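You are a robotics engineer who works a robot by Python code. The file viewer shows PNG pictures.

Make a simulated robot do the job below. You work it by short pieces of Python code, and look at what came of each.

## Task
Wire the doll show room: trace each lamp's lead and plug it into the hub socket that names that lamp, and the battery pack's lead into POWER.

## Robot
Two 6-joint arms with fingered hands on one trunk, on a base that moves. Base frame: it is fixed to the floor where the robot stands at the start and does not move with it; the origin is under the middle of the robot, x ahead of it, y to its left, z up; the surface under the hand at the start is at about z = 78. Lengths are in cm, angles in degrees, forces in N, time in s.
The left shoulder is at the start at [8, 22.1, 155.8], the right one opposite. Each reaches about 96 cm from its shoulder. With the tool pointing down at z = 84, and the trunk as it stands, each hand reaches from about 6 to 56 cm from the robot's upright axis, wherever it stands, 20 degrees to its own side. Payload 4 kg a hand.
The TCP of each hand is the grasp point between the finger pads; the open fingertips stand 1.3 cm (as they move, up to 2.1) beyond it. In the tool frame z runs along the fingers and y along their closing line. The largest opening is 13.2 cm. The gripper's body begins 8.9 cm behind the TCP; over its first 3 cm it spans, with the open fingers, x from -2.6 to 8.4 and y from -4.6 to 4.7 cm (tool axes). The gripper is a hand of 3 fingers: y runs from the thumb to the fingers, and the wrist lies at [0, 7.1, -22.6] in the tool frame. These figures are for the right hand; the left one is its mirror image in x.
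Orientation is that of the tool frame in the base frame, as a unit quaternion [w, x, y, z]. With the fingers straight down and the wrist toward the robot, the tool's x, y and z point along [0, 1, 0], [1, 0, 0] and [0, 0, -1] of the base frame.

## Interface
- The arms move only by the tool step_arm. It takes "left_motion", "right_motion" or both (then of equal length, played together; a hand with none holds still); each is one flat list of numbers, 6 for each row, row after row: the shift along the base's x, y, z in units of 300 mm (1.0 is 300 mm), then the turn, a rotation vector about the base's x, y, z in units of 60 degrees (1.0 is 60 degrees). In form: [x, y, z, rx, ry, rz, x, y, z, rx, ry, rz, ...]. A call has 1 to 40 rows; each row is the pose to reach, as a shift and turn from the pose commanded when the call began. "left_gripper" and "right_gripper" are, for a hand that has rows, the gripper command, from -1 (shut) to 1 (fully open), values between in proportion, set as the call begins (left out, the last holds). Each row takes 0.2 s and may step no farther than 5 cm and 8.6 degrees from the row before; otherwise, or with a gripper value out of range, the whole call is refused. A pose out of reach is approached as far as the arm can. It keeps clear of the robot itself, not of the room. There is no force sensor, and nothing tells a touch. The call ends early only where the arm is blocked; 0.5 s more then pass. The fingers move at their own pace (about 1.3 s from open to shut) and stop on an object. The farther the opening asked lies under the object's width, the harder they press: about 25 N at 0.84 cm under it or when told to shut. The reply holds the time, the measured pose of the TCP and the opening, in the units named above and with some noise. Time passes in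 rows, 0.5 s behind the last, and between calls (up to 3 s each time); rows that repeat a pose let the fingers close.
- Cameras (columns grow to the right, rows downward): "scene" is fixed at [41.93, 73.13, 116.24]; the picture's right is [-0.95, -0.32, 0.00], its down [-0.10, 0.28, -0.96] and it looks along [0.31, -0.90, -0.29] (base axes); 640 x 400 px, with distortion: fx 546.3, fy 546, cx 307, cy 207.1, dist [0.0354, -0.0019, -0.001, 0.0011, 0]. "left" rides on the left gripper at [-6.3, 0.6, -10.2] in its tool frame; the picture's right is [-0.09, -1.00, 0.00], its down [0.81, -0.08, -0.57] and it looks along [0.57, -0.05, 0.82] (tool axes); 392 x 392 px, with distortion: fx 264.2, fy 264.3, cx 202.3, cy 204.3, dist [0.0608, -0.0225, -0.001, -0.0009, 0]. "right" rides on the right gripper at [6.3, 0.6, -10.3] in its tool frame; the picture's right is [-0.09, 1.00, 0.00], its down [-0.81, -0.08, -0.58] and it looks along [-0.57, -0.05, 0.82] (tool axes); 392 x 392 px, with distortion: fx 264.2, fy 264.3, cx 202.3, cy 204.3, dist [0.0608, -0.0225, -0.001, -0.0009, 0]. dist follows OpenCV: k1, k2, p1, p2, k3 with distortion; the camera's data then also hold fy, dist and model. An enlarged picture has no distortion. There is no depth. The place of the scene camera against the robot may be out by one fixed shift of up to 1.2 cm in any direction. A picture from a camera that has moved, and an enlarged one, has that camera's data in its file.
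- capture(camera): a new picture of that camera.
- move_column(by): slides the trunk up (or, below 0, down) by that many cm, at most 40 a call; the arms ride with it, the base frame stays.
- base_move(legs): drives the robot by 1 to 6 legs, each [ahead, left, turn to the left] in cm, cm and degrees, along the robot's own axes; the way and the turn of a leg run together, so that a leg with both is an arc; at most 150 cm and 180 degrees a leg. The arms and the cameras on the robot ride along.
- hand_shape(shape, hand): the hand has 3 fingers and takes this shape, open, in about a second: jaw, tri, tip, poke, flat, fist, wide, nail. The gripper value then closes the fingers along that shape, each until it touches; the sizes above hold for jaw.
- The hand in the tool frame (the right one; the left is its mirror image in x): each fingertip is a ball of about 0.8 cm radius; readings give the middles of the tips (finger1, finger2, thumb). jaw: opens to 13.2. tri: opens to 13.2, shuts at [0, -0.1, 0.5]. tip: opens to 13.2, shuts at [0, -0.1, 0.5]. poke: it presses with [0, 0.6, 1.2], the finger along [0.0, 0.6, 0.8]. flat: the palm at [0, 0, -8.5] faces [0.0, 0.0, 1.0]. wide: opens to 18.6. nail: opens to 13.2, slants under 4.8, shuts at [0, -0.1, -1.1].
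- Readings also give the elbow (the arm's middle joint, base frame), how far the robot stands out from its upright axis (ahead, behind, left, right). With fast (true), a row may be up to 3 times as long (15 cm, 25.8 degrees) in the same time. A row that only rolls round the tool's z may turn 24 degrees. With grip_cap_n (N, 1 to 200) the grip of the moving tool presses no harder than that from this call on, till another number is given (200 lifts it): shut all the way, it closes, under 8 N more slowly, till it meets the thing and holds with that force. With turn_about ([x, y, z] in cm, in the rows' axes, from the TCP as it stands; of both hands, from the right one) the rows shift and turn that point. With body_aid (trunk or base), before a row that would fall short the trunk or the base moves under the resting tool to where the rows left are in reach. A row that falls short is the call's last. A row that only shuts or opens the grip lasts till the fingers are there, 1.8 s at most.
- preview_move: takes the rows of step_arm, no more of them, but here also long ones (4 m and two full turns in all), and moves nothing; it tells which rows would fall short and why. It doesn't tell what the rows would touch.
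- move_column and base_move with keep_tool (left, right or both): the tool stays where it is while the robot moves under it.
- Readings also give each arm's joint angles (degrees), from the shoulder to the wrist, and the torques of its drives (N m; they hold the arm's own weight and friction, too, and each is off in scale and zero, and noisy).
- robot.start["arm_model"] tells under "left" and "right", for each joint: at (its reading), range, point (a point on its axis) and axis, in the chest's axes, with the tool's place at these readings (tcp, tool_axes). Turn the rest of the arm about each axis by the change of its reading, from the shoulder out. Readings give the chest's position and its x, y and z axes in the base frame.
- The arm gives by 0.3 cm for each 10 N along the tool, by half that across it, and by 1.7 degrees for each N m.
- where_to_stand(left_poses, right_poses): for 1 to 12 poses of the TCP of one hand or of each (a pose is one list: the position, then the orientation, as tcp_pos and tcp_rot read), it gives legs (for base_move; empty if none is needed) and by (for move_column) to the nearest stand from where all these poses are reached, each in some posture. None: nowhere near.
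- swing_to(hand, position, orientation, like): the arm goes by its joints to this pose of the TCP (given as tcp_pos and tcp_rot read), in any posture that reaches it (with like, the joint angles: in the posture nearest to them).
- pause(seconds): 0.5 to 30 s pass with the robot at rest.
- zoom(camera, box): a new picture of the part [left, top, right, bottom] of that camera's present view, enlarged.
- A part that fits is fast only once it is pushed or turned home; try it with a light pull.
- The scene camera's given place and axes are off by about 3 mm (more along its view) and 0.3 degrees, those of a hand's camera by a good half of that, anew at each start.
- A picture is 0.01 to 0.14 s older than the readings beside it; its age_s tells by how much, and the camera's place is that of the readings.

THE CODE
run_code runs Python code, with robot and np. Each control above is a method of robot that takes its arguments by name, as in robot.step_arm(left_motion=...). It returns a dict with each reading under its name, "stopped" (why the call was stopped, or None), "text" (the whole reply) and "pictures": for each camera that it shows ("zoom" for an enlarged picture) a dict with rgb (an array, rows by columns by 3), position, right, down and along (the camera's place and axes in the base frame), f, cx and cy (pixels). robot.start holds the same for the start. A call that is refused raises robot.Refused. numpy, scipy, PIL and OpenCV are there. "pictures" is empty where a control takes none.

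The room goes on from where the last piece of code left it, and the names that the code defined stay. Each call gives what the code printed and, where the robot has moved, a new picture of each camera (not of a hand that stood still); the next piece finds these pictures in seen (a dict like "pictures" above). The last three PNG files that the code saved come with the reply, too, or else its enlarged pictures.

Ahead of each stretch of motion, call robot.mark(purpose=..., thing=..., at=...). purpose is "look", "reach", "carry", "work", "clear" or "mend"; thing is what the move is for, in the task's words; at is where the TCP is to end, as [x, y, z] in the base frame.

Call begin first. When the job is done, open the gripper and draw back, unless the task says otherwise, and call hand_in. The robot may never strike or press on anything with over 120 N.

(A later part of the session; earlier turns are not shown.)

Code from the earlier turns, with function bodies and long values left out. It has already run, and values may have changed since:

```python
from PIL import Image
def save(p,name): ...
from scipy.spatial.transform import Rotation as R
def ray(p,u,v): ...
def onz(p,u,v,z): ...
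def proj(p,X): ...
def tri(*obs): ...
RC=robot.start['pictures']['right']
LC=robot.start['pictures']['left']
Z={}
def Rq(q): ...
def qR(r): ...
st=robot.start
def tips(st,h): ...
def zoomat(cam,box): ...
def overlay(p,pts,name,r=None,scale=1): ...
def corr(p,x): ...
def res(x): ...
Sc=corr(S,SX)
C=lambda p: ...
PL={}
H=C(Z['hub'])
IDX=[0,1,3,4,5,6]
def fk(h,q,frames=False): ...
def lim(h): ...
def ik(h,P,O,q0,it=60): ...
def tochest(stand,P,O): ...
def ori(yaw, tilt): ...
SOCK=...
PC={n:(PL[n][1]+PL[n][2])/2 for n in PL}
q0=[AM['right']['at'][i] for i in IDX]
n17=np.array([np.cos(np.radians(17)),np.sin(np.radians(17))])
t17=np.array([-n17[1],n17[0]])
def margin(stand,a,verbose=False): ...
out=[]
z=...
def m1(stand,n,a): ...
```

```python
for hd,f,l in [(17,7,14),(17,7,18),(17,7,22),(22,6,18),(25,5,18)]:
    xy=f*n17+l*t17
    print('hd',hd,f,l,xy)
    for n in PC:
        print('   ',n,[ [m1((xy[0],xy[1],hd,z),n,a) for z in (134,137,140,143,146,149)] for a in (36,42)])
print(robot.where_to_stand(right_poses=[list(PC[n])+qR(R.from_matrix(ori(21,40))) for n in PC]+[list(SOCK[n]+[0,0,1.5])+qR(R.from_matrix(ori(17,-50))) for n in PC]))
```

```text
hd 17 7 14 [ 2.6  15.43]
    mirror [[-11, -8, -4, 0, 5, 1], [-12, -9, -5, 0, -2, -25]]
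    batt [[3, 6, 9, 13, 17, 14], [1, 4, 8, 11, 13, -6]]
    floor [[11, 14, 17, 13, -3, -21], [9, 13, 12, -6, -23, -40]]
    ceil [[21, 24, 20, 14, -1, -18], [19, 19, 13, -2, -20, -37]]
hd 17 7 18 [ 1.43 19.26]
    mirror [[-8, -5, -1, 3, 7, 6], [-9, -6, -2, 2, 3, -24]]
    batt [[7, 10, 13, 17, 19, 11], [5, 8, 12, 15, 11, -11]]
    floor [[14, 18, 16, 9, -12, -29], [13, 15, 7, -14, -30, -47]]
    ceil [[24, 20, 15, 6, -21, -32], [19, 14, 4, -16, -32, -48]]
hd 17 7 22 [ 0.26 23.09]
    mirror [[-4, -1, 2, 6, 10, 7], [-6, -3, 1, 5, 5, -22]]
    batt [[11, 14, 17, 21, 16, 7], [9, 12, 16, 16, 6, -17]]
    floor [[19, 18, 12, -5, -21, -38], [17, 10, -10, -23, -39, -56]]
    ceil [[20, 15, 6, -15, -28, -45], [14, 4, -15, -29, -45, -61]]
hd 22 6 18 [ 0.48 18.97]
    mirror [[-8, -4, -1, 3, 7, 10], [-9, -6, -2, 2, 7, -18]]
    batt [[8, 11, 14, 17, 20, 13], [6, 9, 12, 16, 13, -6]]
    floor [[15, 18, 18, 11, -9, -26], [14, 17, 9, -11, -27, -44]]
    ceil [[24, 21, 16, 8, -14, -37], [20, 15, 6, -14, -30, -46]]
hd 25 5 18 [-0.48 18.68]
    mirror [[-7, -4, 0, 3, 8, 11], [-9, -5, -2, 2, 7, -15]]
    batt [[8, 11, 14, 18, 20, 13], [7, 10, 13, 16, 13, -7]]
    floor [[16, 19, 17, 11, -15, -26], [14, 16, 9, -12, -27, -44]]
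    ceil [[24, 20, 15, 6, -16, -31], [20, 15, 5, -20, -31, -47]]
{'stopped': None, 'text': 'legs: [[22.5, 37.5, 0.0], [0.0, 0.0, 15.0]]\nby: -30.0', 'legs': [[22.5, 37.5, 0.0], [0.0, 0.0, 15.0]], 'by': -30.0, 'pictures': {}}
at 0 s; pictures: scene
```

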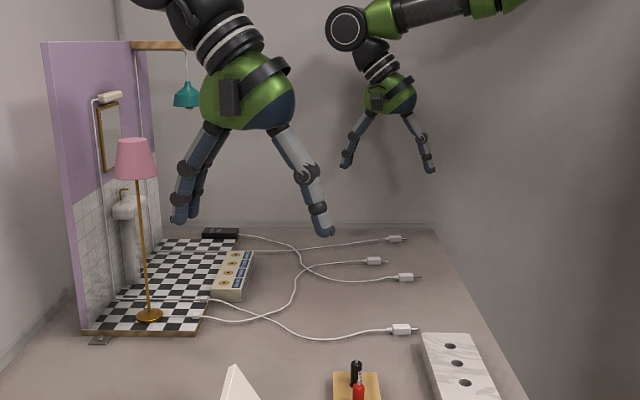

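```python
from scipy.spatial.transform import Slerp
CMD={'left':(np.array([64.54,25.54,98.8]),Rq([0,.70711,.70711,0]).as_matrix()),'right':(np.array([60.02,-22.01,94.21]),Rq([0,.70711,.70711,0]).as_matrix())}
def path(start,wps,step=3.0,ang=6.0,n=None,ease=True):
    # piecewise-linear way through waypoints, resampled with soft start and end
    Ps=[np.array(start[0],float)]+[np.array(w[0],float) for w in wps]; Os=[start[1]]+[w[1] for w in wps]
    L=[max(np.linalg.norm(Ps[i+1]-Ps[i])/step,np.degrees(R.from_matrix(Os[i+1]@Os[i].T).magnitude())/ang,1e-3) for i in range(len(wps))]
    s=np.r_[0,np.cumsum(L)]
    if n is None: n=max(1,int(np.ceil(s[-1]*(1.2 if ease else 1))))
    u=np.arange(1,n+1)/n
    if ease: u=0.6*u+0.4*(3*u**2-2*u**3)
    u=np.clip(u*s[-1],0,s[-1])
    sl=Slerp(s,R.from_matrix(np.array(Os)))
    return [(np.array([np.interp(x,s,[p[k] for p in Ps]) for k in range(3)]),sl(x).as_matrix()) for x in u]
def rows(h,poses):
    P0,O0=CMD[h]; out=[]
    for P,O in poses: out+=list((P-P0)/30)+list(np.degrees(R.from_matrix(O@O0.T).as_rotvec())/60)
    return [float(x) for x in out]
xy=7*n17+17*t17; STAND=(xy[0],xy[1],20,138); print(STAND)
for P1,t1 in [((56,-10,104),20),((55,-11,103),25),((56,-12,102),20)]:
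  print(P1,t1)
  for s in np.linspace(0,1,5):
    q,e=ik('right',*tochest((xy[0]*s,xy[1]*s,20*s,155.8),P1,ori(22,t1)),[0,25,50,-45,-105,-110]); print('  ',q.round(0),round(e,2))
OL=R.from_euler('y',-25,degrees=True).as_matrix()@CMD['left'][1]
print(ik('left',*tochest((0,0,0,155.8),(20,29,102),OL),[10,-30,120,0,-100,0]))
pr=path(CMD['right'],[((55,-11,103),ori(22,25))],n=20); pl=path(CMD['left'],[((20,29,102),OL)],n=20)
q=q0
for P,O in pr:
    q,e=ik('right',*tochest((0,0,0,155.8),P,O),q); print(q.round(0),end=' ')
print(robot.preview_move(left_motion=rows('left',pl),right_motion=rows('right',pr))['text'])
```

```text
(np.float64(1.7238143114547233), np.float64(18.30378278443076), 20, 138)
(56, -10, 104) 20
   [ -22.   30.   65.  -43. -110. -107.] 0.0
   [ -13.   23.   77.  -44. -110. -114.] 0.0
   [  -3.   17.   86.  -45. -108. -120.] 0.0
   [   9.   12.   92.  -46. -105. -126.] 0.0
   [  21.    9.   97.  -45. -101. -131.] 0.0
(55, -11, 103) 25
   [ -22.   31.   61.  -43. -110. -108.] 0.0
   [ -12.   24.   73.  -45. -111. -115.] 0.01
   [  -2.   18.   82.  -47. -109. -121.] 0.01
   [   9.   13.   88.  -47. -106. -127.] 0.0
   [  22.   10.   93.  -47. -101. -133.] 0.01
(56, -12, 102) 20
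   [ -20.   29.   64.  -43. -107. -107.] 0.0
   [ -11.   22.   75.  -44. -106. -113.] 0.01
   [  -0.   16.   84.  -45. -104. -119.] 0.0
   [  11.   12.   90.  -45. -101. -125.] 0.0
   [  24.    9.   94.  -44.  -97. -131.] 0.0
(array([  38.55,  -43.93,  138.92,   -9.83, -106.77,  -40.42]), np.float64(7.985643560455963e-05))
[  -1.   40.   34.   -2. -115.   -3.] [  -1.   41.   34.   -4. -116.   -7.] [  -2.   41.   34.   -6. -117.  -12.] [  -3.   41.   34.   -9. -118.  -17.] [  -4.   41.   34.  -12. -119.  -22.] [  -5.   41.   35.  -15. -119.  -28.] [  -6.   41.   36.  -18. -120.  -35.] [  -8.   40.   37.  -21. -120.  -41.] [  -9.   40.   39.  -24. -120.  -48.] [ -10.   39.   40.  -28. -120.  -55.] [ -12.   39.   42.  -31. -120.  -61.] [ -13.   38.   44.  -33. -119.  -68.] [ -15.   37.   47.  -36. -118.  -75.] [ -16.   36.   49.  -38. -117.  -81.] [ -17.   35.   51.  -40. -116.  -87.] [ -18.   34.   53.  -41. -115.  -92.] [ -19.   33.   55.  -42. -114.  -97.] [ -20.   33.   57.  -43. -112. -101.] [ -21.   32.   59.  -43. -111. -105.] [ -22.   31.   61.  -43. -110. -108.] left hand would fall short: row 1, 2, 3, 4, 5, 6, 7, 8, 9, 10, 11, 12, 13, 14, 15, 16, 17, 18, 19, 20 (row 1: joint 5 at its end (1 is at the shoulder); short by 1.0 cm and 1.0 degrees; no clear posture reaches the last pose from here; it does with the base 10.0 cm ahead and 0.0 to the left; it does with the tool turned by [14.0, 0.0, 6.0] degrees about the base axes; with body_aid the robot looks for a place from which the rows are in reach)
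right hand would fall short: row 2, 3, 4, 5, 6, 7, 8, 9, 10, 11, 12, 13, 14, 15, 16, 17, 18, 19 (row 2: joint 5 at its end (1 is at the shoulder); short by 0.7 cm and 4.0 degrees; another posture of the arm reaches the last pose; with body_aid the robot looks for a place from which the rows are in reach)
left fingertips at the last pose, as now bent (base frame): [[26.5, 27.9, 104.8], [26.5, 30.3, 104.8], [13.0, 29.1, 98.6]]
right fingertips at the last pose, as now bent (base frame): [[50.9, -4.7, 103.2], [52.9, -3.9, 102.2], [57.5, -18.1, 102.8]]
at 0 s; pictures: scene
```

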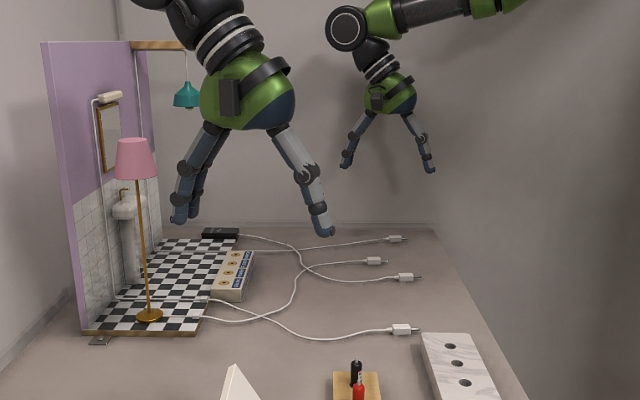

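```python
def getq(st,h): return np.array([st[h+'_joint angles'][i] for i in IDX],float)
def chest(st): return np.array(st['chest position'],float),np.array(st['chest axes'],float).T
def fkw(st,h,q):
    c,A=chest(st); P,O=fk(h,q); return c+A@P,A@O
def ikw(st,h,P,O,q0):
    c,A=chest(st); return ik(h,A.T@(np.array(P)-c),A.T@O,q0)
def jpath(st,h,qs,n,end=None):
    qs=np.array([getq(st,h)]+list(qs),float); s=np.r_[0,np.cumsum(np.linalg.norm(np.diff(qs,axis=0),axis=1))]; s/=s[-1]
    u=np.arange(1,n+1)/n; u=0.6*u+0.4*(3*u**2-2*u**3)
    P0,O0=fkw(st,h,qs[0]); dP0=CMD[h][0]-P0; dO0=R.from_matrix(CMD[h][1]@O0.T).as_rotvec()
    out=[]
    for x in u:
        P,O=fkw(st,h,[np.interp(x,s,qs[:,k]) for k in range(6)])
        out.append((P+dP0*(1-x),R.from_rotvec(dO0*(1-x)).as_matrix()@O))
    return out
def chk(h,poses):
    ps=[CMD[h]]+poses
    return max(np.linalg.norm(ps[i+1][0]-ps[i][0]) for i in range(len(poses))),max(np.degrees(R.from_matrix(ps[i+1][1]@ps[i][1].T).magnitude()) for i in range(len(poses)))
qr,_=ikw(st,'right',(56,-11,103),ori(22,22),[-20,29,64,-43,-107,-107])
pr=jpath(st,'right',[qr],18); pl=jpath(st,'left',[[6,10,80,0,-104,0],[10,-40,132,0,-103,0]],18)
print(qr,chk('right',pr),chk('left',pl))
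print(np.array([np.r_[a[0],b[0]] for a,b in zip(pl,pr)]))
print(robot.preview_move(left_motion=rows('left',pl),right_motion=rows('right',pr))['text'])
```

```text
[ -21.31   31.3    62.02  -43.01 -108.67 -107.46] (np.float64(1.1405698912186628), np.float64(7.80897840127754)) (np.float64(4.226302029862095), np.float64(3.4917004522603814))
[[ 64.46  25.71  97.63  60.34 -21.32  94.35]
 [ 64.25  25.91  96.37  60.66 -20.5   94.54]
 [ 63.84  26.12  95.12  60.93 -19.58  94.77]
 [ 63.21  26.33  93.95  61.13 -18.57  95.06]
 [ 62.31  26.53  92.96  61.22 -17.51  95.41]
 [ 61.14  26.72  92.23  61.2  -16.44  95.8 ]
 [ 59.71  26.88  91.83  61.04 -15.4   96.24]
 [ 58.02  27.    91.82  60.76 -14.43  96.72]
 [ 56.12  27.09  92.21  60.37 -13.55  97.25]
 [ 52.15  27.08  91.57  59.89 -12.79  97.82]
 [ 47.93  26.99  91.28  59.35 -12.18  98.42]
 [ 43.8   26.82  91.49  58.78 -11.7   99.06]
 [ 39.86  26.59  92.14  58.21 -11.36  99.72]
 [ 36.21  26.32  93.16  57.66 -11.14 100.41]
 [ 32.91  26.03  94.46  57.15 -11.01 101.1 ]
 [ 30.02  25.75  95.93  56.7  -10.96 101.78]
 [ 27.58  25.48  97.43  56.31 -10.97 102.42]
 [ 25.6   25.24  98.86  56.   -11.   103.  ]]
every row is in reach
left fingertips at the last pose, as now bent (base frame): [[32.0, 25.3, 102.2], [31.6, 27.6, 102.2], [18.9, 24.2, 95.0]]
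right fingertips at the last pose, as now bent (base frame): [[51.9, -4.7, 103.2], [53.9, -3.9, 102.3], [58.5, -18.1, 102.8]]
at 0 s; pictures: scene
```

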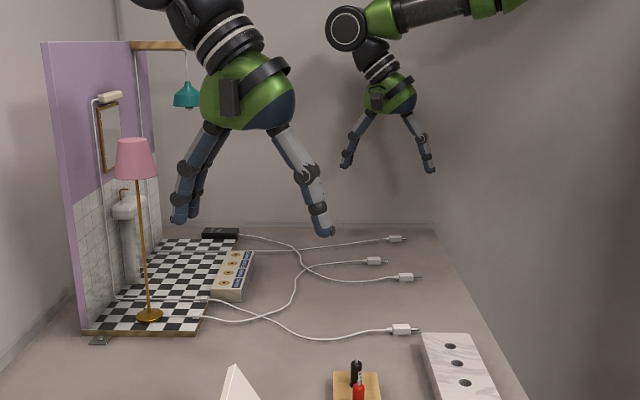

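```python
print('pen top',tri((Sc,356,359),(LC,321,63)))
pl=jpath(st,'left',[[5,30,50,0,-100,0],[7,5,88,0,-102,0],[9,-20,118,0,-103,0],[10,-43,136,0,-104,0]],18)
print(np.array([a[0] for a in pl]).round(0).tolist(),chk('left',pl))
t=robot.preview_move(left_motion=rows('left',pl),right_motion=rows('right',pr))['text'];print(t)
def show(r):
    print({k:r[k] for k in ('stopped','time','right_tcp_pos','right_tcp_rot','right_grip_width','right_fingertips','right_joint angles','right_joint torques','robot x, y, heading','chest position') if k in r})
if t.startswith('every') and min(a[0][2] for a in pl)>93 and chk('left',pl)[0]<5:
    robot.mark(purpose='reach',thing="battery pack's plug",at=[56,-11,103])
    st=robot.step_arm(left_motion=rows('left',pl),right_motion=rows('right',pr),left_gripper=-0.8)
    CMD['left']=pl[-1];CMD['right']=pr[-1]
    print(st['text'])
```

```text
pen top (array([54.35, 21.99, 82.52]), [0.05481177848323461, 0.054811778483230524])
[[65.0, 26.0, 97.0], [65.0, 26.0, 96.0], [65.0, 26.0, 94.0], [65.0, 27.0, 93.0], [64.0, 27.0, 92.0], [63.0, 27.0, 92.0], [61.0, 27.0, 92.0], [59.0, 28.0, 92.0], [57.0, 28.0, 93.0], [54.0, 28.0, 94.0], [50.0, 28.0, 94.0], [47.0, 28.0, 95.0], [43.0, 27.0, 96.0], [39.0, 27.0, 98.0], [35.0, 26.0, 98.0], [30.0, 26.0, 99.0], [27.0, 25.0, 100.0], [24.0, 25.0, 101.0]] (np.float64(4.7808529108654465), np.float64(4.639914236631174))
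every row is in reach
left fingertips at the last pose, as now bent (base frame): [[30.5, 25.0, 103.9], [30.1, 27.4, 103.9], [17.4, 23.9, 96.8]]
right fingertips at the last pose, as now bent (base frame): [[51.9, -4.7, 103.2], [53.9, -3.9, 102.3], [58.5, -18.1, 102.8]]
at 0 s; pictures: scene
```

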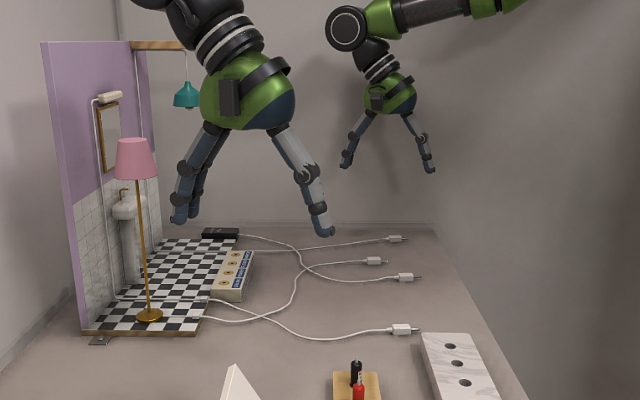

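```python
from scipy.optimize import brentq
pl=[];q=getq(st,'left');n=18
for k in range(1,n+1):
    u=k/n; u=0.6*u+0.4*(3*u**2-2*u**3)
    P=CMD['left'][0]*(1-u)+np.array([24,26,101])*u
    Of=lambda t:R.from_euler('y',-t,degrees=True).as_matrix()@CMD['left'][1]
    tgt=-110+6*u
    t=brentq(lambda t:ikw(st,'left',P,Of(t),q)[0][4]-tgt,0,55); q=ikw(st,'left',P,Of(t),q)[0]
    pl.append((P,Of(t)))
print(q,chk('left',pl))
t=robot.preview_move(left_motion=rows('left',pl),right_motion=rows('right',pr))['text'];print(t)
if t.startswith('every') and chk('left',pl)[1]<8.5:
    robot.mark(purpose='reach',thing="battery pack's plug",at=[56,-11,103])
    st=robot.step_arm(left_motion=rows('left',pl),right_motion=rows('right',pr),left_gripper=-0.8)
    CMD['left']=pl[-1];CMD['right']=pr[-1]
    print(st['text'])
```

```text
[  19.13  -42.6   136.47   -3.61 -104.    -19.69] (np.float64(2.7012474905420167), np.float64(26.691115676776583))
left hand would fall short: row 1, 2, 3, 4, 5, 6, 7, 8, 9, 10, 11, 12, 13, 14, 15, 16, 17, 18 (row 1: joint 5 at its end (1 is at the shoulder); short by 1.5 cm and 25.0 degrees; no clear posture reaches the last pose from here; it does with the base 10.0 cm ahead and 0.0 to the left; it does with the tool turned by [13.0, 0.0, 7.0] degrees about the base axes; with body_aid the robot looks for a place from which the rows are in reach)
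left fingertips at the last pose, as now bent (base frame): [[30.3, 24.9, 104.3], [30.3, 27.3, 104.3], [17.2, 26.1, 97.1]]
right fingertips at the last pose, as now bent (base frame): [[51.9, -4.7, 103.2], [53.9, -3.9, 102.3], [58.5, -18.1, 102.8]]
at 0 s; pictures: scene
```

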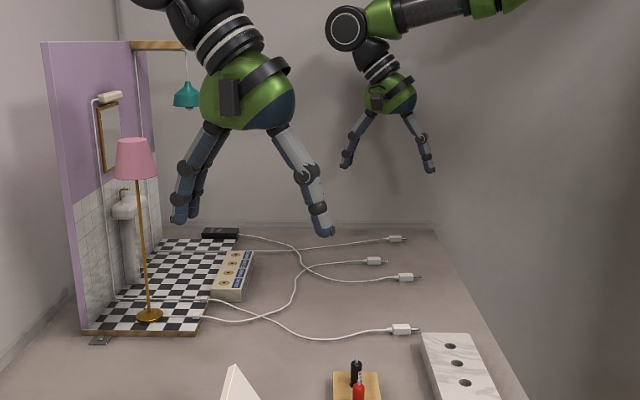

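```python
pl=jpath(st,'left',[[6,10,80,0,-104,0],[10,-43,136,0,-104,0]],18)
print(min(a[0][2] for a in pl),chk('left',pl))
t=robot.preview_move(left_motion=rows('left',pl),right_motion=rows('right',pr))['text'];print(t)
if t.startswith('every'):
    robot.mark(purpose='reach',thing="battery pack's plug",at=[56,-11,103])
    st=robot.step_arm(left_motion=rows('left',pl),right_motion=rows('right',pr),left_gripper=-0.8)
    CMD['left']=pl[-1];CMD['right']=pr[-1]
    print(st['text'])
```

```text
91.4338745160304 (np.float64(4.364615228346703), np.float64(3.565374393743546))
every row is in reach
left fingertips at the last pose, as now bent (base frame): [[30.5, 25.0, 103.9], [30.1, 27.4, 103.9], [17.4, 23.9, 96.8]]
right fingertips at the last pose, as now bent (base frame): [[51.9, -4.7, 103.2], [53.9, -3.9, 102.3], [58.5, -18.1, 102.8]]
time: 5.2
left_tcp_pos: [23.55, 24.96, 100.78]
left_tcp_rot: [0.161, 0.624, 0.741, 0.191]
left_grip_width: 1.32
left_shape: jaw
left_fingertips: [[-1.23, 1.4, 0.55], [1.19, 1.46, 0.54], [-0.02, -1.48, 0.34]]
left_joint angles: [10.6, -44.2, 0.0, 136.7, -0.2, -103.5, -0.6]
left_joint torques: [-2.94, -5.66, 0.58, 7.54, 0.08, -0.24, 0.08]
left_elbow: [-14.96, 17.83, 126.2]
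right_tcp_pos: [55.8, -11.06, 103.14]
right_tcp_rot: [-0.186, -0.185, 0.964, -0.035]
right_grip_width: 13.19
right_shape: jaw
right_fingertips: [[1.23, 7.29, 0.53], [-1.21, 7.43, 0.46], [0.03, -7.48, 0.41]]
right_joint angles: [-21.3, 30.5, 0.0, 63.7, -43.0, -109.4, -107.8]
right_joint torques: [-0.63, 14.89, 0.21, 5.02, -0.53, -0.27, -0.22]
right_elbow: [28.72, -14.18, 125.44]
left joints allow a turn about the tool's z of: [160.0, 0.0]
right joints allow a turn about the tool's z of: [10.0, -70.0]
trunk travel left (down, up): [-81.1, 2.9]
robot x, y, heading: [-0.08, 0.03, 0.2]
stands out: [65.8, 29.0, 30.5, 31.3]
chest position: [0.15, 0.09, 155.84]
chest axes: [[1.0, 0.0, -0.0014], [0.0, 1.0, -0.0004], [0.0014, 0.0004, 1.0]]
at 5 s; pictures: scene, right, left
```

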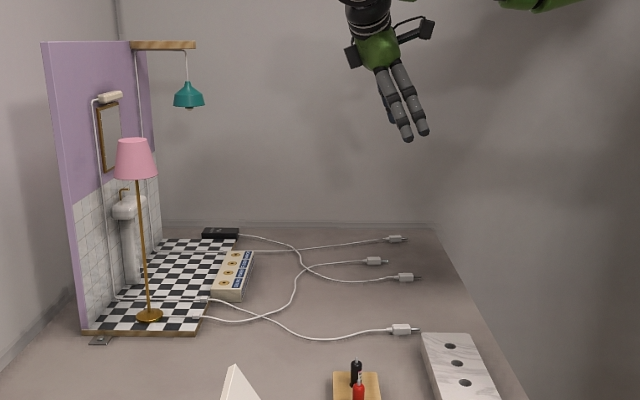

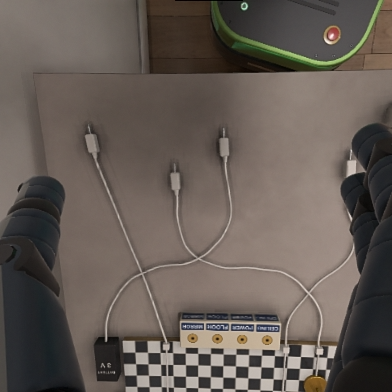

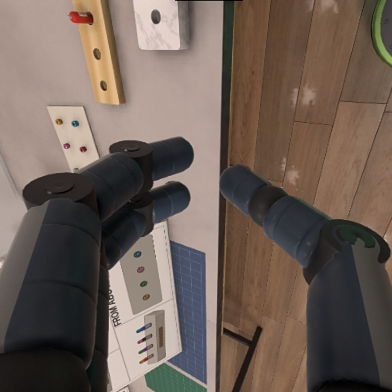

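```python
V1=dict(seen)
Z['hub1']=zoomat('right',[170,285,300,392]); save(Z['hub1'],'a.png')
Z['all1']=zoomat('right',[70,110,370,392]); 
Image.fromarray(Z['all1']['rgb']).resize((900,900),Image.BICUBIC).save('b.png')
z=zoomat('left',[90,200,290,392]); save(z,'c.png')
L1=V1['left']
print('foot',[onz(L1,u,v,2) for u,v in [(259,327),(240,390),(224,330)]])
print('edge',[onz(L1,u,v,77.9) for u,v in [(222,10),(219,380)]])
R1=V1['right']
print('edge',[onz(R1,u,v,77.9) for u,v in [(34,73),(380,70)]])
for zz in (20,30): print('base',[onz(R1,u,v,zz) for u,v in [(213,20),(225,43),(270,62),(320,70),(345,60),(375,25)]])
```

```text
foot [array([ -6.37, 174.72,   2.  ]), array([-24.89, 261.65,   2.  ]), array([ 10.52, 201.54,   2.  ])]
edge [array([35.4 , 20.15, 77.9 ]), array([11.88, 93.12, 77.9 ])]
edge [array([ 52.42, -35.65,  77.9 ]), array([39.73,  6.05, 77.9 ])]
base [array([ 19.01, -21.71,  20.  ]), array([ 23.88, -16.19,  20.  ]), array([24.99, -0.69, 20.  ]), array([22.87, 15.32, 20.  ]), array([18.2 , 21.58, 20.  ]), array([ 7.11, 26.1 , 20.  ])]
base [array([ 22.66, -20.62,  30.  ]), array([ 27.02, -15.68,  30.  ]), array([28.01, -1.81, 30.  ]), array([26.12, 12.52, 30.  ]), array([21.93, 18.12, 30.  ]), array([12.01, 22.16, 30.  ])]
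at 5 s; pictures: a.png, b.png, c.png
```

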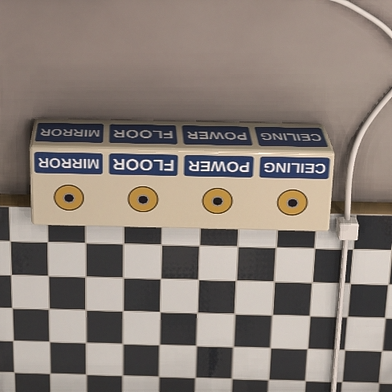

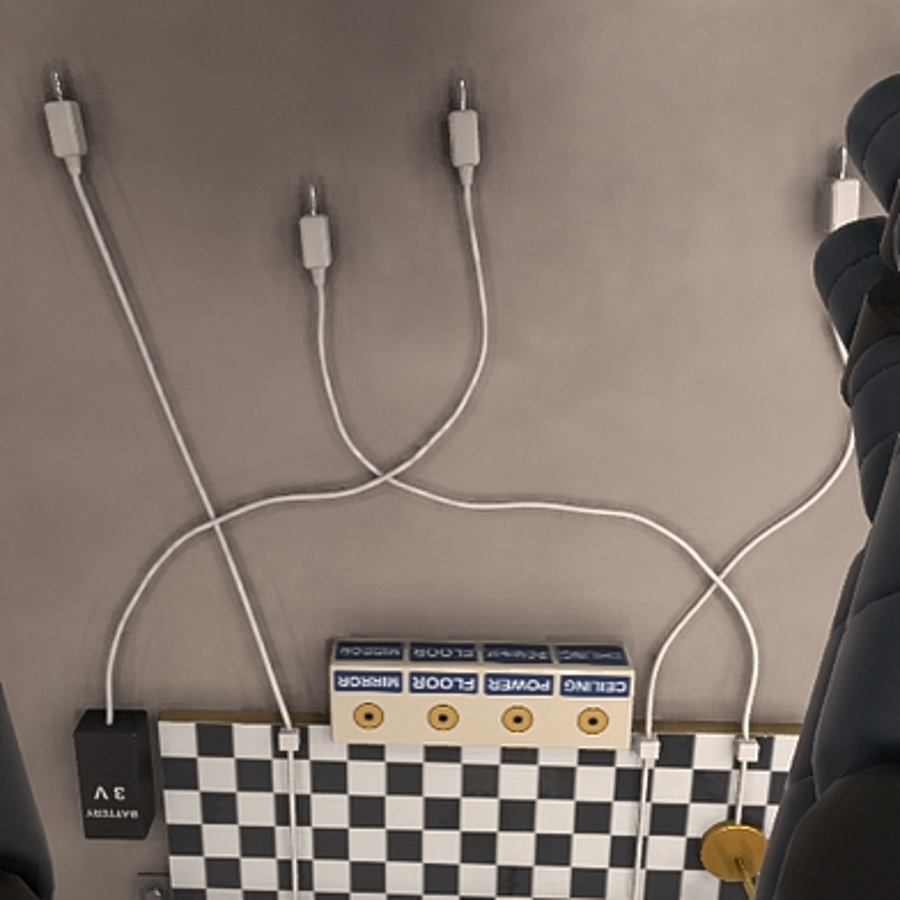

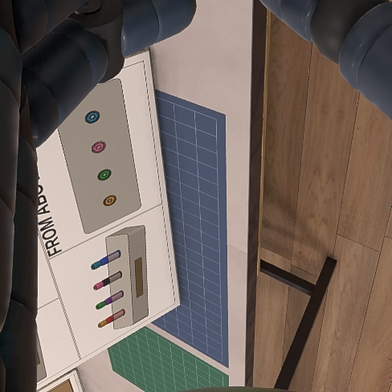

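```python
z=zoomat('scene',[70,35,220,175]); save(z,'a.png')
z=zoomat('scene',[70,165,220,325]); save(z,'b.png')
for n,a,b in [('ceil',(257,242),(292,203)),('batt',(281,185),(217.5,201)),('floor',(303,132),(143,199.5)),('mirror',(323,84),(68.5,198.5))]:
    print(n,tri((H,*a),(Z['hub1'],*b)))
u,v=proj(R1,PC['batt']); Z['b1']=zoomat('right',[u-33,v-33,u+33,v+33]); overlay(Z['b1'],PL['batt'],'c.png')
```

```text
ceil (array([79.  ,  5.26, 80.42]), [0.07353852455979003, 0.07353852455977275])
batt (array([80.07,  1.72, 80.4 ]), [0.07231777025473157, 0.07231777025473947])
floor (array([81.17, -1.84, 80.4 ]), [0.07803062865410997, 0.07803062865412601])
mirror (array([82.29, -5.41, 80.37]), [0.10232215407444022, 0.10232215407444815])
at 5 s; pictures: a.png, b.png, c.png
```

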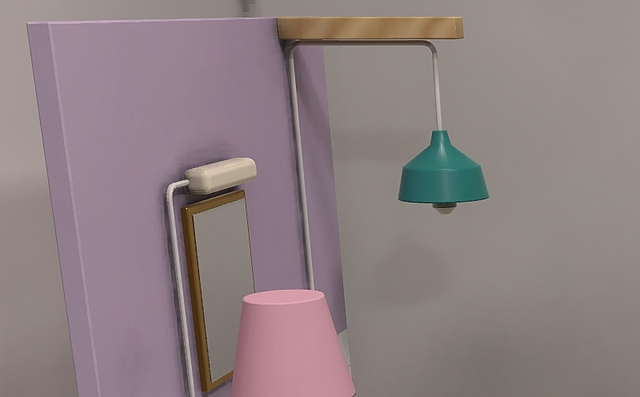

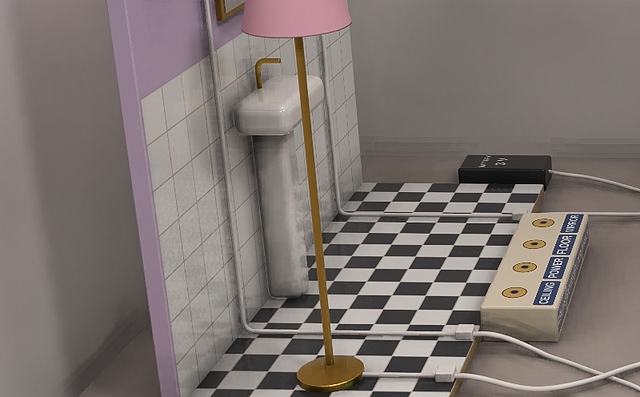

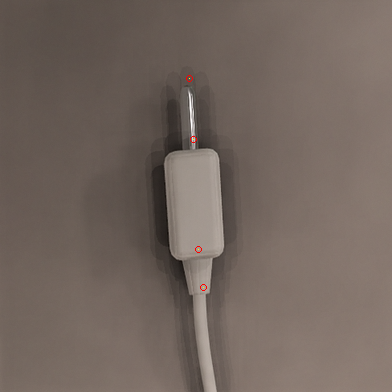

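```python
th=np.radians(19.8); Vm=np.array([[np.sin(th),-(1-np.cos(th))],[1-np.cos(th),np.sin(th)]])/th
leg=np.linalg.solve(Vm,xy-np.array([-0.08,0.03])); print(leg)
robot.mark(purpose='reach',thing="battery pack's plug",at=[56,-11,103])
st=robot.base_move(legs=[[float(leg[0]),float(leg[1]),19.8]],keep_tool='right'); print(st['text'])
```

```text
[ 4.94 17.78]
time: 9.7
left_tcp_pos: [15.31, 49.53, 100.73]
left_tcp_rot: [0.124, 0.486, 0.838, 0.216]
left_grip_width: 1.32
left_shape: jaw
left_fingertips: [[-1.23, 1.4, 0.55], [1.19, 1.46, 0.54], [-0.02, -1.48, 0.34]]
left_joint angles: [10.4, -44.2, 0.0, 136.6, -0.1, -103.5, -0.4]
left_joint torques: [-2.68, -5.07, -0.06, 7.68, 0.12, -0.01, 0.02]
left_elbow: [-18.46, 30.13, 126.43]
right_tcp_pos: [55.83, -11.22, 103.09]
right_tcp_rot: [-0.187, -0.188, 0.964, -0.036]
right_grip_width: 13.19
right_shape: jaw
right_fingertips: [[1.23, 7.29, 0.53], [-1.21, 7.43, 0.46], [0.03, -7.48, 0.41]]
right_joint angles: [21.9, 9.6, 0.0, 94.6, -45.5, -99.9, -132.2]
right_joint torques: [-0.87, 10.16, 0.17, 5.05, -0.66, 0.16, -0.16]
right_elbow: [26.89, -0.39, 119.72]
trunk travel left (down, up): [-81.1, 2.9]
robot x, y, heading: [1.52, 18.13, 19.8]
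stands out: [55.0, 29.0, 30.3, 54.7]
chest position: [1.9, 18.11, 155.8]
chest axes: [[0.94, 0.3411, -0.0009], [-0.3411, 0.94, 0.0007], [0.0011, -0.0003, 1.0]]
at 10 s; pictures: scene, left
```

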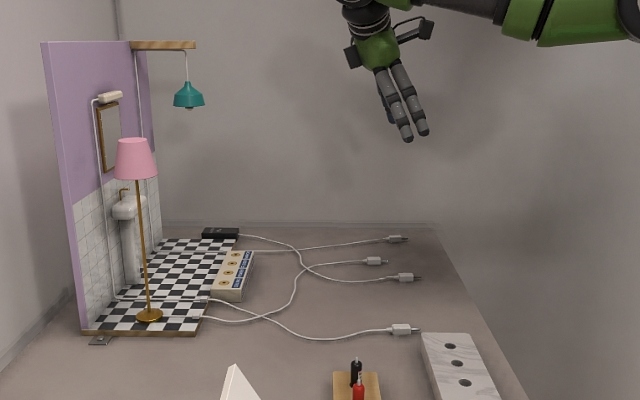

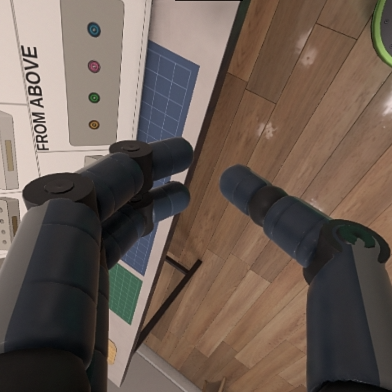

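```python
robot.mark(purpose='reach',thing="battery pack's plug",at=[55.8,-11.2,86.1])
st=robot.hand_shape(shape='tip',hand='right'); show(st)
st=robot.move_column(by=-17); print(st['text'])
```

```text
{'stopped': None, 'time': 10.6, 'right_tcp_pos': [55.83, -11.21, 103.1], 'right_tcp_rot': [-0.187, -0.188, 0.964, -0.036], 'right_grip_width': 13.19, 'right_fingertips': [[1.23, 7.29, 0.53], [-1.21, 7.43, 0.46], [0.03, -7.48, 0.41]], 'right_joint angles': [21.9, 9.6, 0.0, 94.6, -45.5, -99.9, -132.1], 'right_joint torques': [-0.69, 9.67, -0.04, 5.28, -0.6, 0.16, -0.21], 'robot x, y, heading': [1.52, 18.12, 19.8], 'chest position': [1.89, 18.12, 155.8]}
time: 13.3
left_tcp_pos: [15.33, 49.36, 83.82]
left_tcp_rot: [0.124, 0.486, 0.838, 0.216]
left_grip_width: 1.32
left_shape: jaw
left_fingertips: [[-1.23, 1.4, 0.55], [1.19, 1.46, 0.54], [-0.02, -1.48, 0.34]]
left_joint angles: [10.2, -44.1, 0.0, 136.5, -0.1, -103.5, -0.3]
left_joint torques: [-3.13, -4.56, 0.71, 7.64, 0.17, -0.1, -0.01]
left_elbow: [-18.61, 29.95, 109.24]
right_tcp_pos: [55.85, -11.15, 86.12]
right_tcp_rot: [-0.187, -0.188, 0.964, -0.036]
right_grip_width: 13.19
right_shape: tip
right_fingertips: [[1.23, 7.29, 0.53], [-1.21, 7.43, 0.46], [0.03, -7.48, 0.41]]
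right_joint angles: [21.9, 9.5, 0.0, 94.5, -45.5, -99.8, -132.1]
right_joint torques: [-0.52, 9.51, 0.29, 4.81, -0.55, 0.22, -0.18]
right_elbow: [27.01, 0.05, 102.73]
trunk travel left (down, up): [-64.1, 19.9]
robot x, y, heading: [1.52, 18.12, 19.8]
stands out: [55.0, 29.0, 30.3, 54.6]
chest position: [1.92, 17.97, 138.87]
chest axes: [[0.9401, 0.341, -0.0008], [-0.341, 0.9401, 0.0005], [0.0009, -0.0001, 1.0]]
at 13 s; pictures: scene, right, left
```

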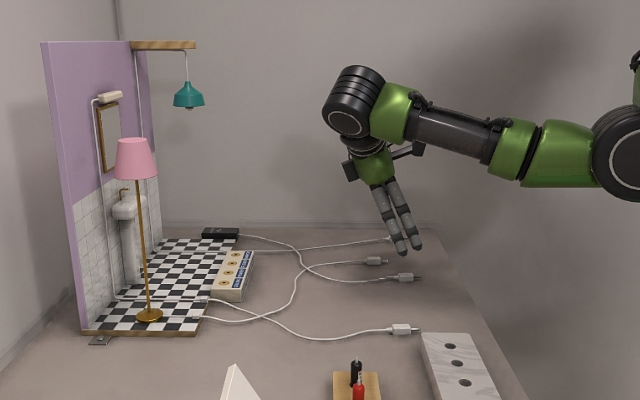

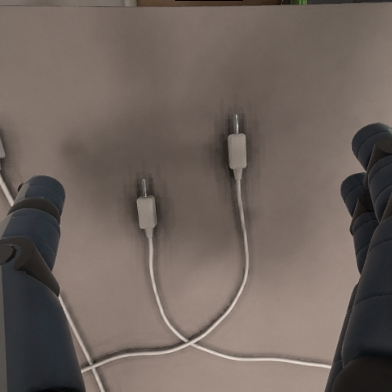

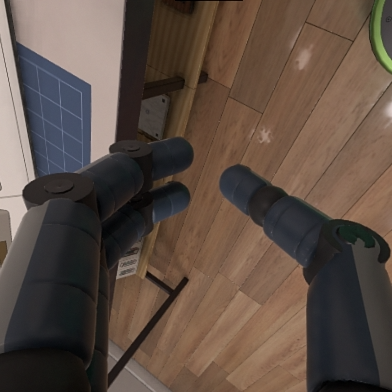

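```python
V2=dict(seen); R2=V2['right']
CMD['right']=(np.array([56,-11.15,86.05]),CMD['right'][1])
u,v=proj(R2,PC['batt']); Z['b2']=zoomat('right',[u-45,v-45,u+45,v+45]); overlay(Z['b2'],PL['batt'],'a.png',scale=2)
u,v=proj(R2,PC['floor']); Z['f2']=zoomat('right',[u-45,v-45,u+45,v+45]); overlay(Z['f2'],PL['floor'],'b.png',scale=2)
```

```text
at 13 s; pictures: a.png, b.png
```

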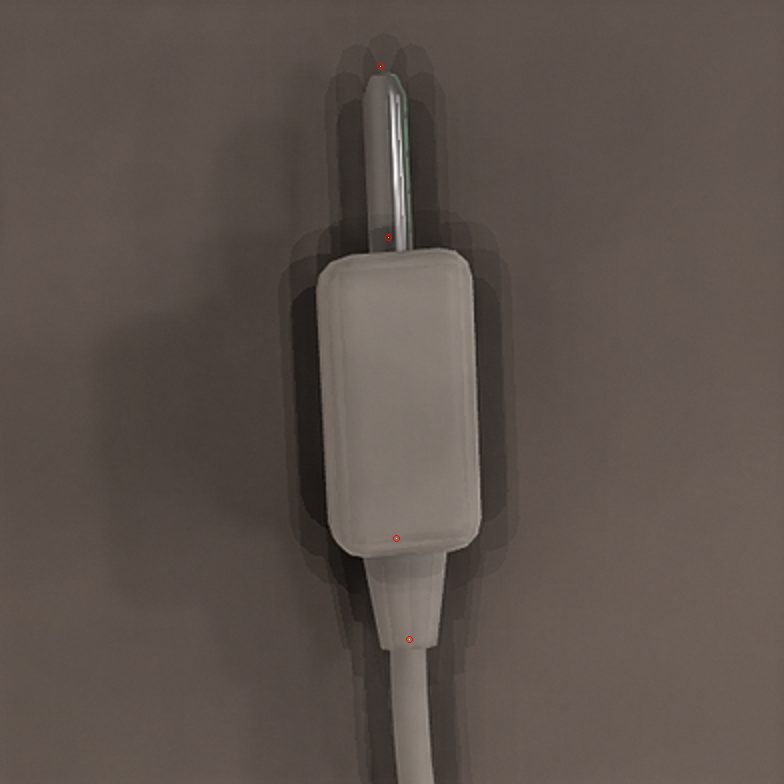

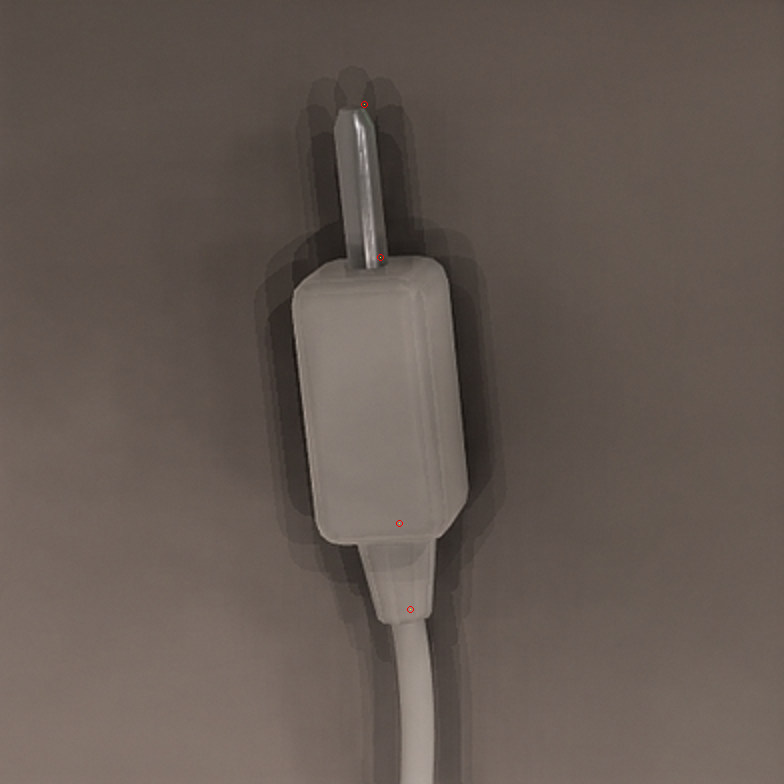

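```python
def h2(u,v): return ((u+0.5)/2-0.5,(v+0.5)/2-0.5)
a,ea=tri((C(Z['batt']),485,197),(Z['b2'],*h2(384,72))); b,eb=tri((C(Z['batt']),206,204),(Z['b2'],*h2(408,650))); print(a,ea,b,eb)
a2,ea=tri((C(Z['floor']),455,206),(Z['f2'],*h2(353,110))); b2,eb=tri((C(Z['floor']),195,208),(Z['f2'],*h2(404,620))); print(a2,ea,b2,eb)
def plugpose(p,tip,tail,z=78.58):
    A=onz(p,*tip,z);B=onz(p,*tail,z); d=(B-A); L=np.linalg.norm(d); d/=L
    return (A+B)/2+d*0.24,np.degrees(np.arctan2(d[1],d[0])),L
cb,yb,L=plugpose(Z['b2'],h2(384,72),h2(408,650)); print(cb,yb,L)
cf,yf,L=plugpose(Z['f2'],h2(353,110),h2(404,620)); print(cf,yf,L)
def gv(w): return float(np.clip(2*w/13.2-1,-1,1))
def go(wps,grip=None,step=3.0,ang=6.0,n=None,ease=True,hold=0,cap=None,prev=True):
    global st
    ps=path(CMD['right'],wps,step,ang,n,ease); ps+= [ps[-1]]*hold
    m=rows('right',ps)
    if prev:
        t=robot.preview_move(right_motion=m)['text']
        if not t.startswith('every'): print('NOT RUN',t); return False
    kw={}
    if grip is not None: kw['right_gripper']=grip
    if cap is not None: kw['grip_cap_n']=cap
    st=robot.step_arm(right_motion=m,**kw)
    CMD['right']=ps[-1]
    P=np.array(st['right_tcp_pos']);O=Rq(st['right_tcp_rot']).as_matrix()
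    print('t',st['time'],'stopped',st['stopped'],'tcp',P,'err',P-ps[-1][0],np.degrees(R.from_matrix(O@ps[-1][1].T).as_rotvec()),'w',st['right_grip_width'],'q',getq(st,'right'),'tq',st['right_joint torques'],'chest z',st['chest position'][2])
    return st['stopped'] is None
TILT=40
Og=ori(yb,TILT); Ph=cb+[0,0,0.25]-Og[:,2]*3.5
robot.mark(purpose='reach',thing="battery pack's plug",at=[float(x) for x in Ph])
go([(Ph,Og)],grip=gv(3.4),n=6)
print(st['right_fingertips'])
```

```text
[ 51.38 -10.38  78.56] [0.020014832821612205, 0.020014832821610224] [55.69 -8.68 78.56] [0.04596303869681545, 0.04596303869681711]
[ 57.75 -15.39  78.52] [0.03429853683887387, 0.0342985368388885] [ 62.06 -13.8   78.56] [0.051620155926773305, 0.05162015592675735]
[53.79 -9.44 78.58] 21.347493721980936 4.653277328877009
[ 60.16 -14.5   78.58] 20.070638937217357 4.6185000576162665
t 15.7 stopped None tcp [55.81 -8.56 81.51] err [-0.08  0.06 -0.  ] [-0.11 -0.16  0.16] w 3.51 q [  16.2   19.    67.7  -51.8 -103.6 -127.9] tq [-0.97, 11.4, 0.11, 5.13, -0.71, -0.4, -0.31] chest z 138.87
[[1.16, 2.55, 0.47], [-1.19, 2.49, 0.47], [0.02, -2.55, 0.36]]
at 16 s; pictures: scene, right
```

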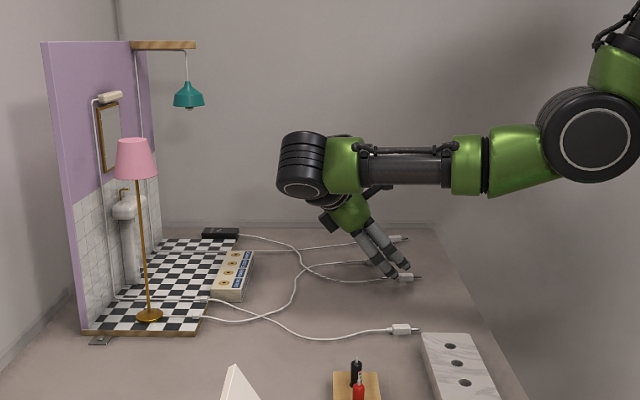

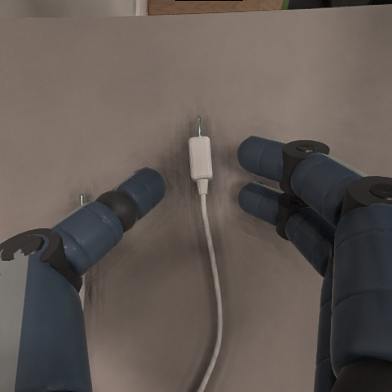

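```python
V3=dict(seen); R3=V3['right']; st3=st
Z['h3']=zoomat('right',[0,80,392,392]); Image.fromarray(Z['h3']['rgb']).resize((1176,1176),Image.BICUBIC).save('a.png')
Z['s3']=zoomat('scene',[300,170,440,300]); Image.fromarray(Z['s3']['rgb']).resize((1280,794),Image.BICUBIC).save('b.png')
def intool(st,X): return Rq(st['right_tcp_rot']).inv().apply(np.array(X)-st['right_tcp_pos'])
def onx(p,st,u,v,x):
    o,d=ray(p,u,v); o=intool(st,o); d=Rq(st['right_tcp_rot']).inv().apply(d); return o+d*(x-o[0])/d[0]
for n,q,x in [('thumb tip',(149,186),0),('thumb knuckle',(116,207),0),('thumb link',(85,235),0),('thumb k2',(35,268),0),('f1 tip',(256,154),1.2),('f1 k',(303,166),1.2),('f1 k2',(375,215),1.2),('f2 tip',(254,198),-1.2)]:
    print(n,onx(R3,st,*q,x))
```

```text
thumb tip [ 0.   -2.54  0.85]
thumb knuckle [ 0.   -3.74 -0.77]
thumb link [ 0.   -4.46 -2.53]
thumb k2 [ 0.   -5.57 -4.07]
f1 tip [1.2  2.64 0.9 ]
f1 k [ 1.2   4.27 -0.6 ]
f1 k2 [ 1.2   5.3  -3.97]
f2 tip [-1.2   2.6   0.89]
at 16 s; pictures: a.png, b.png
```

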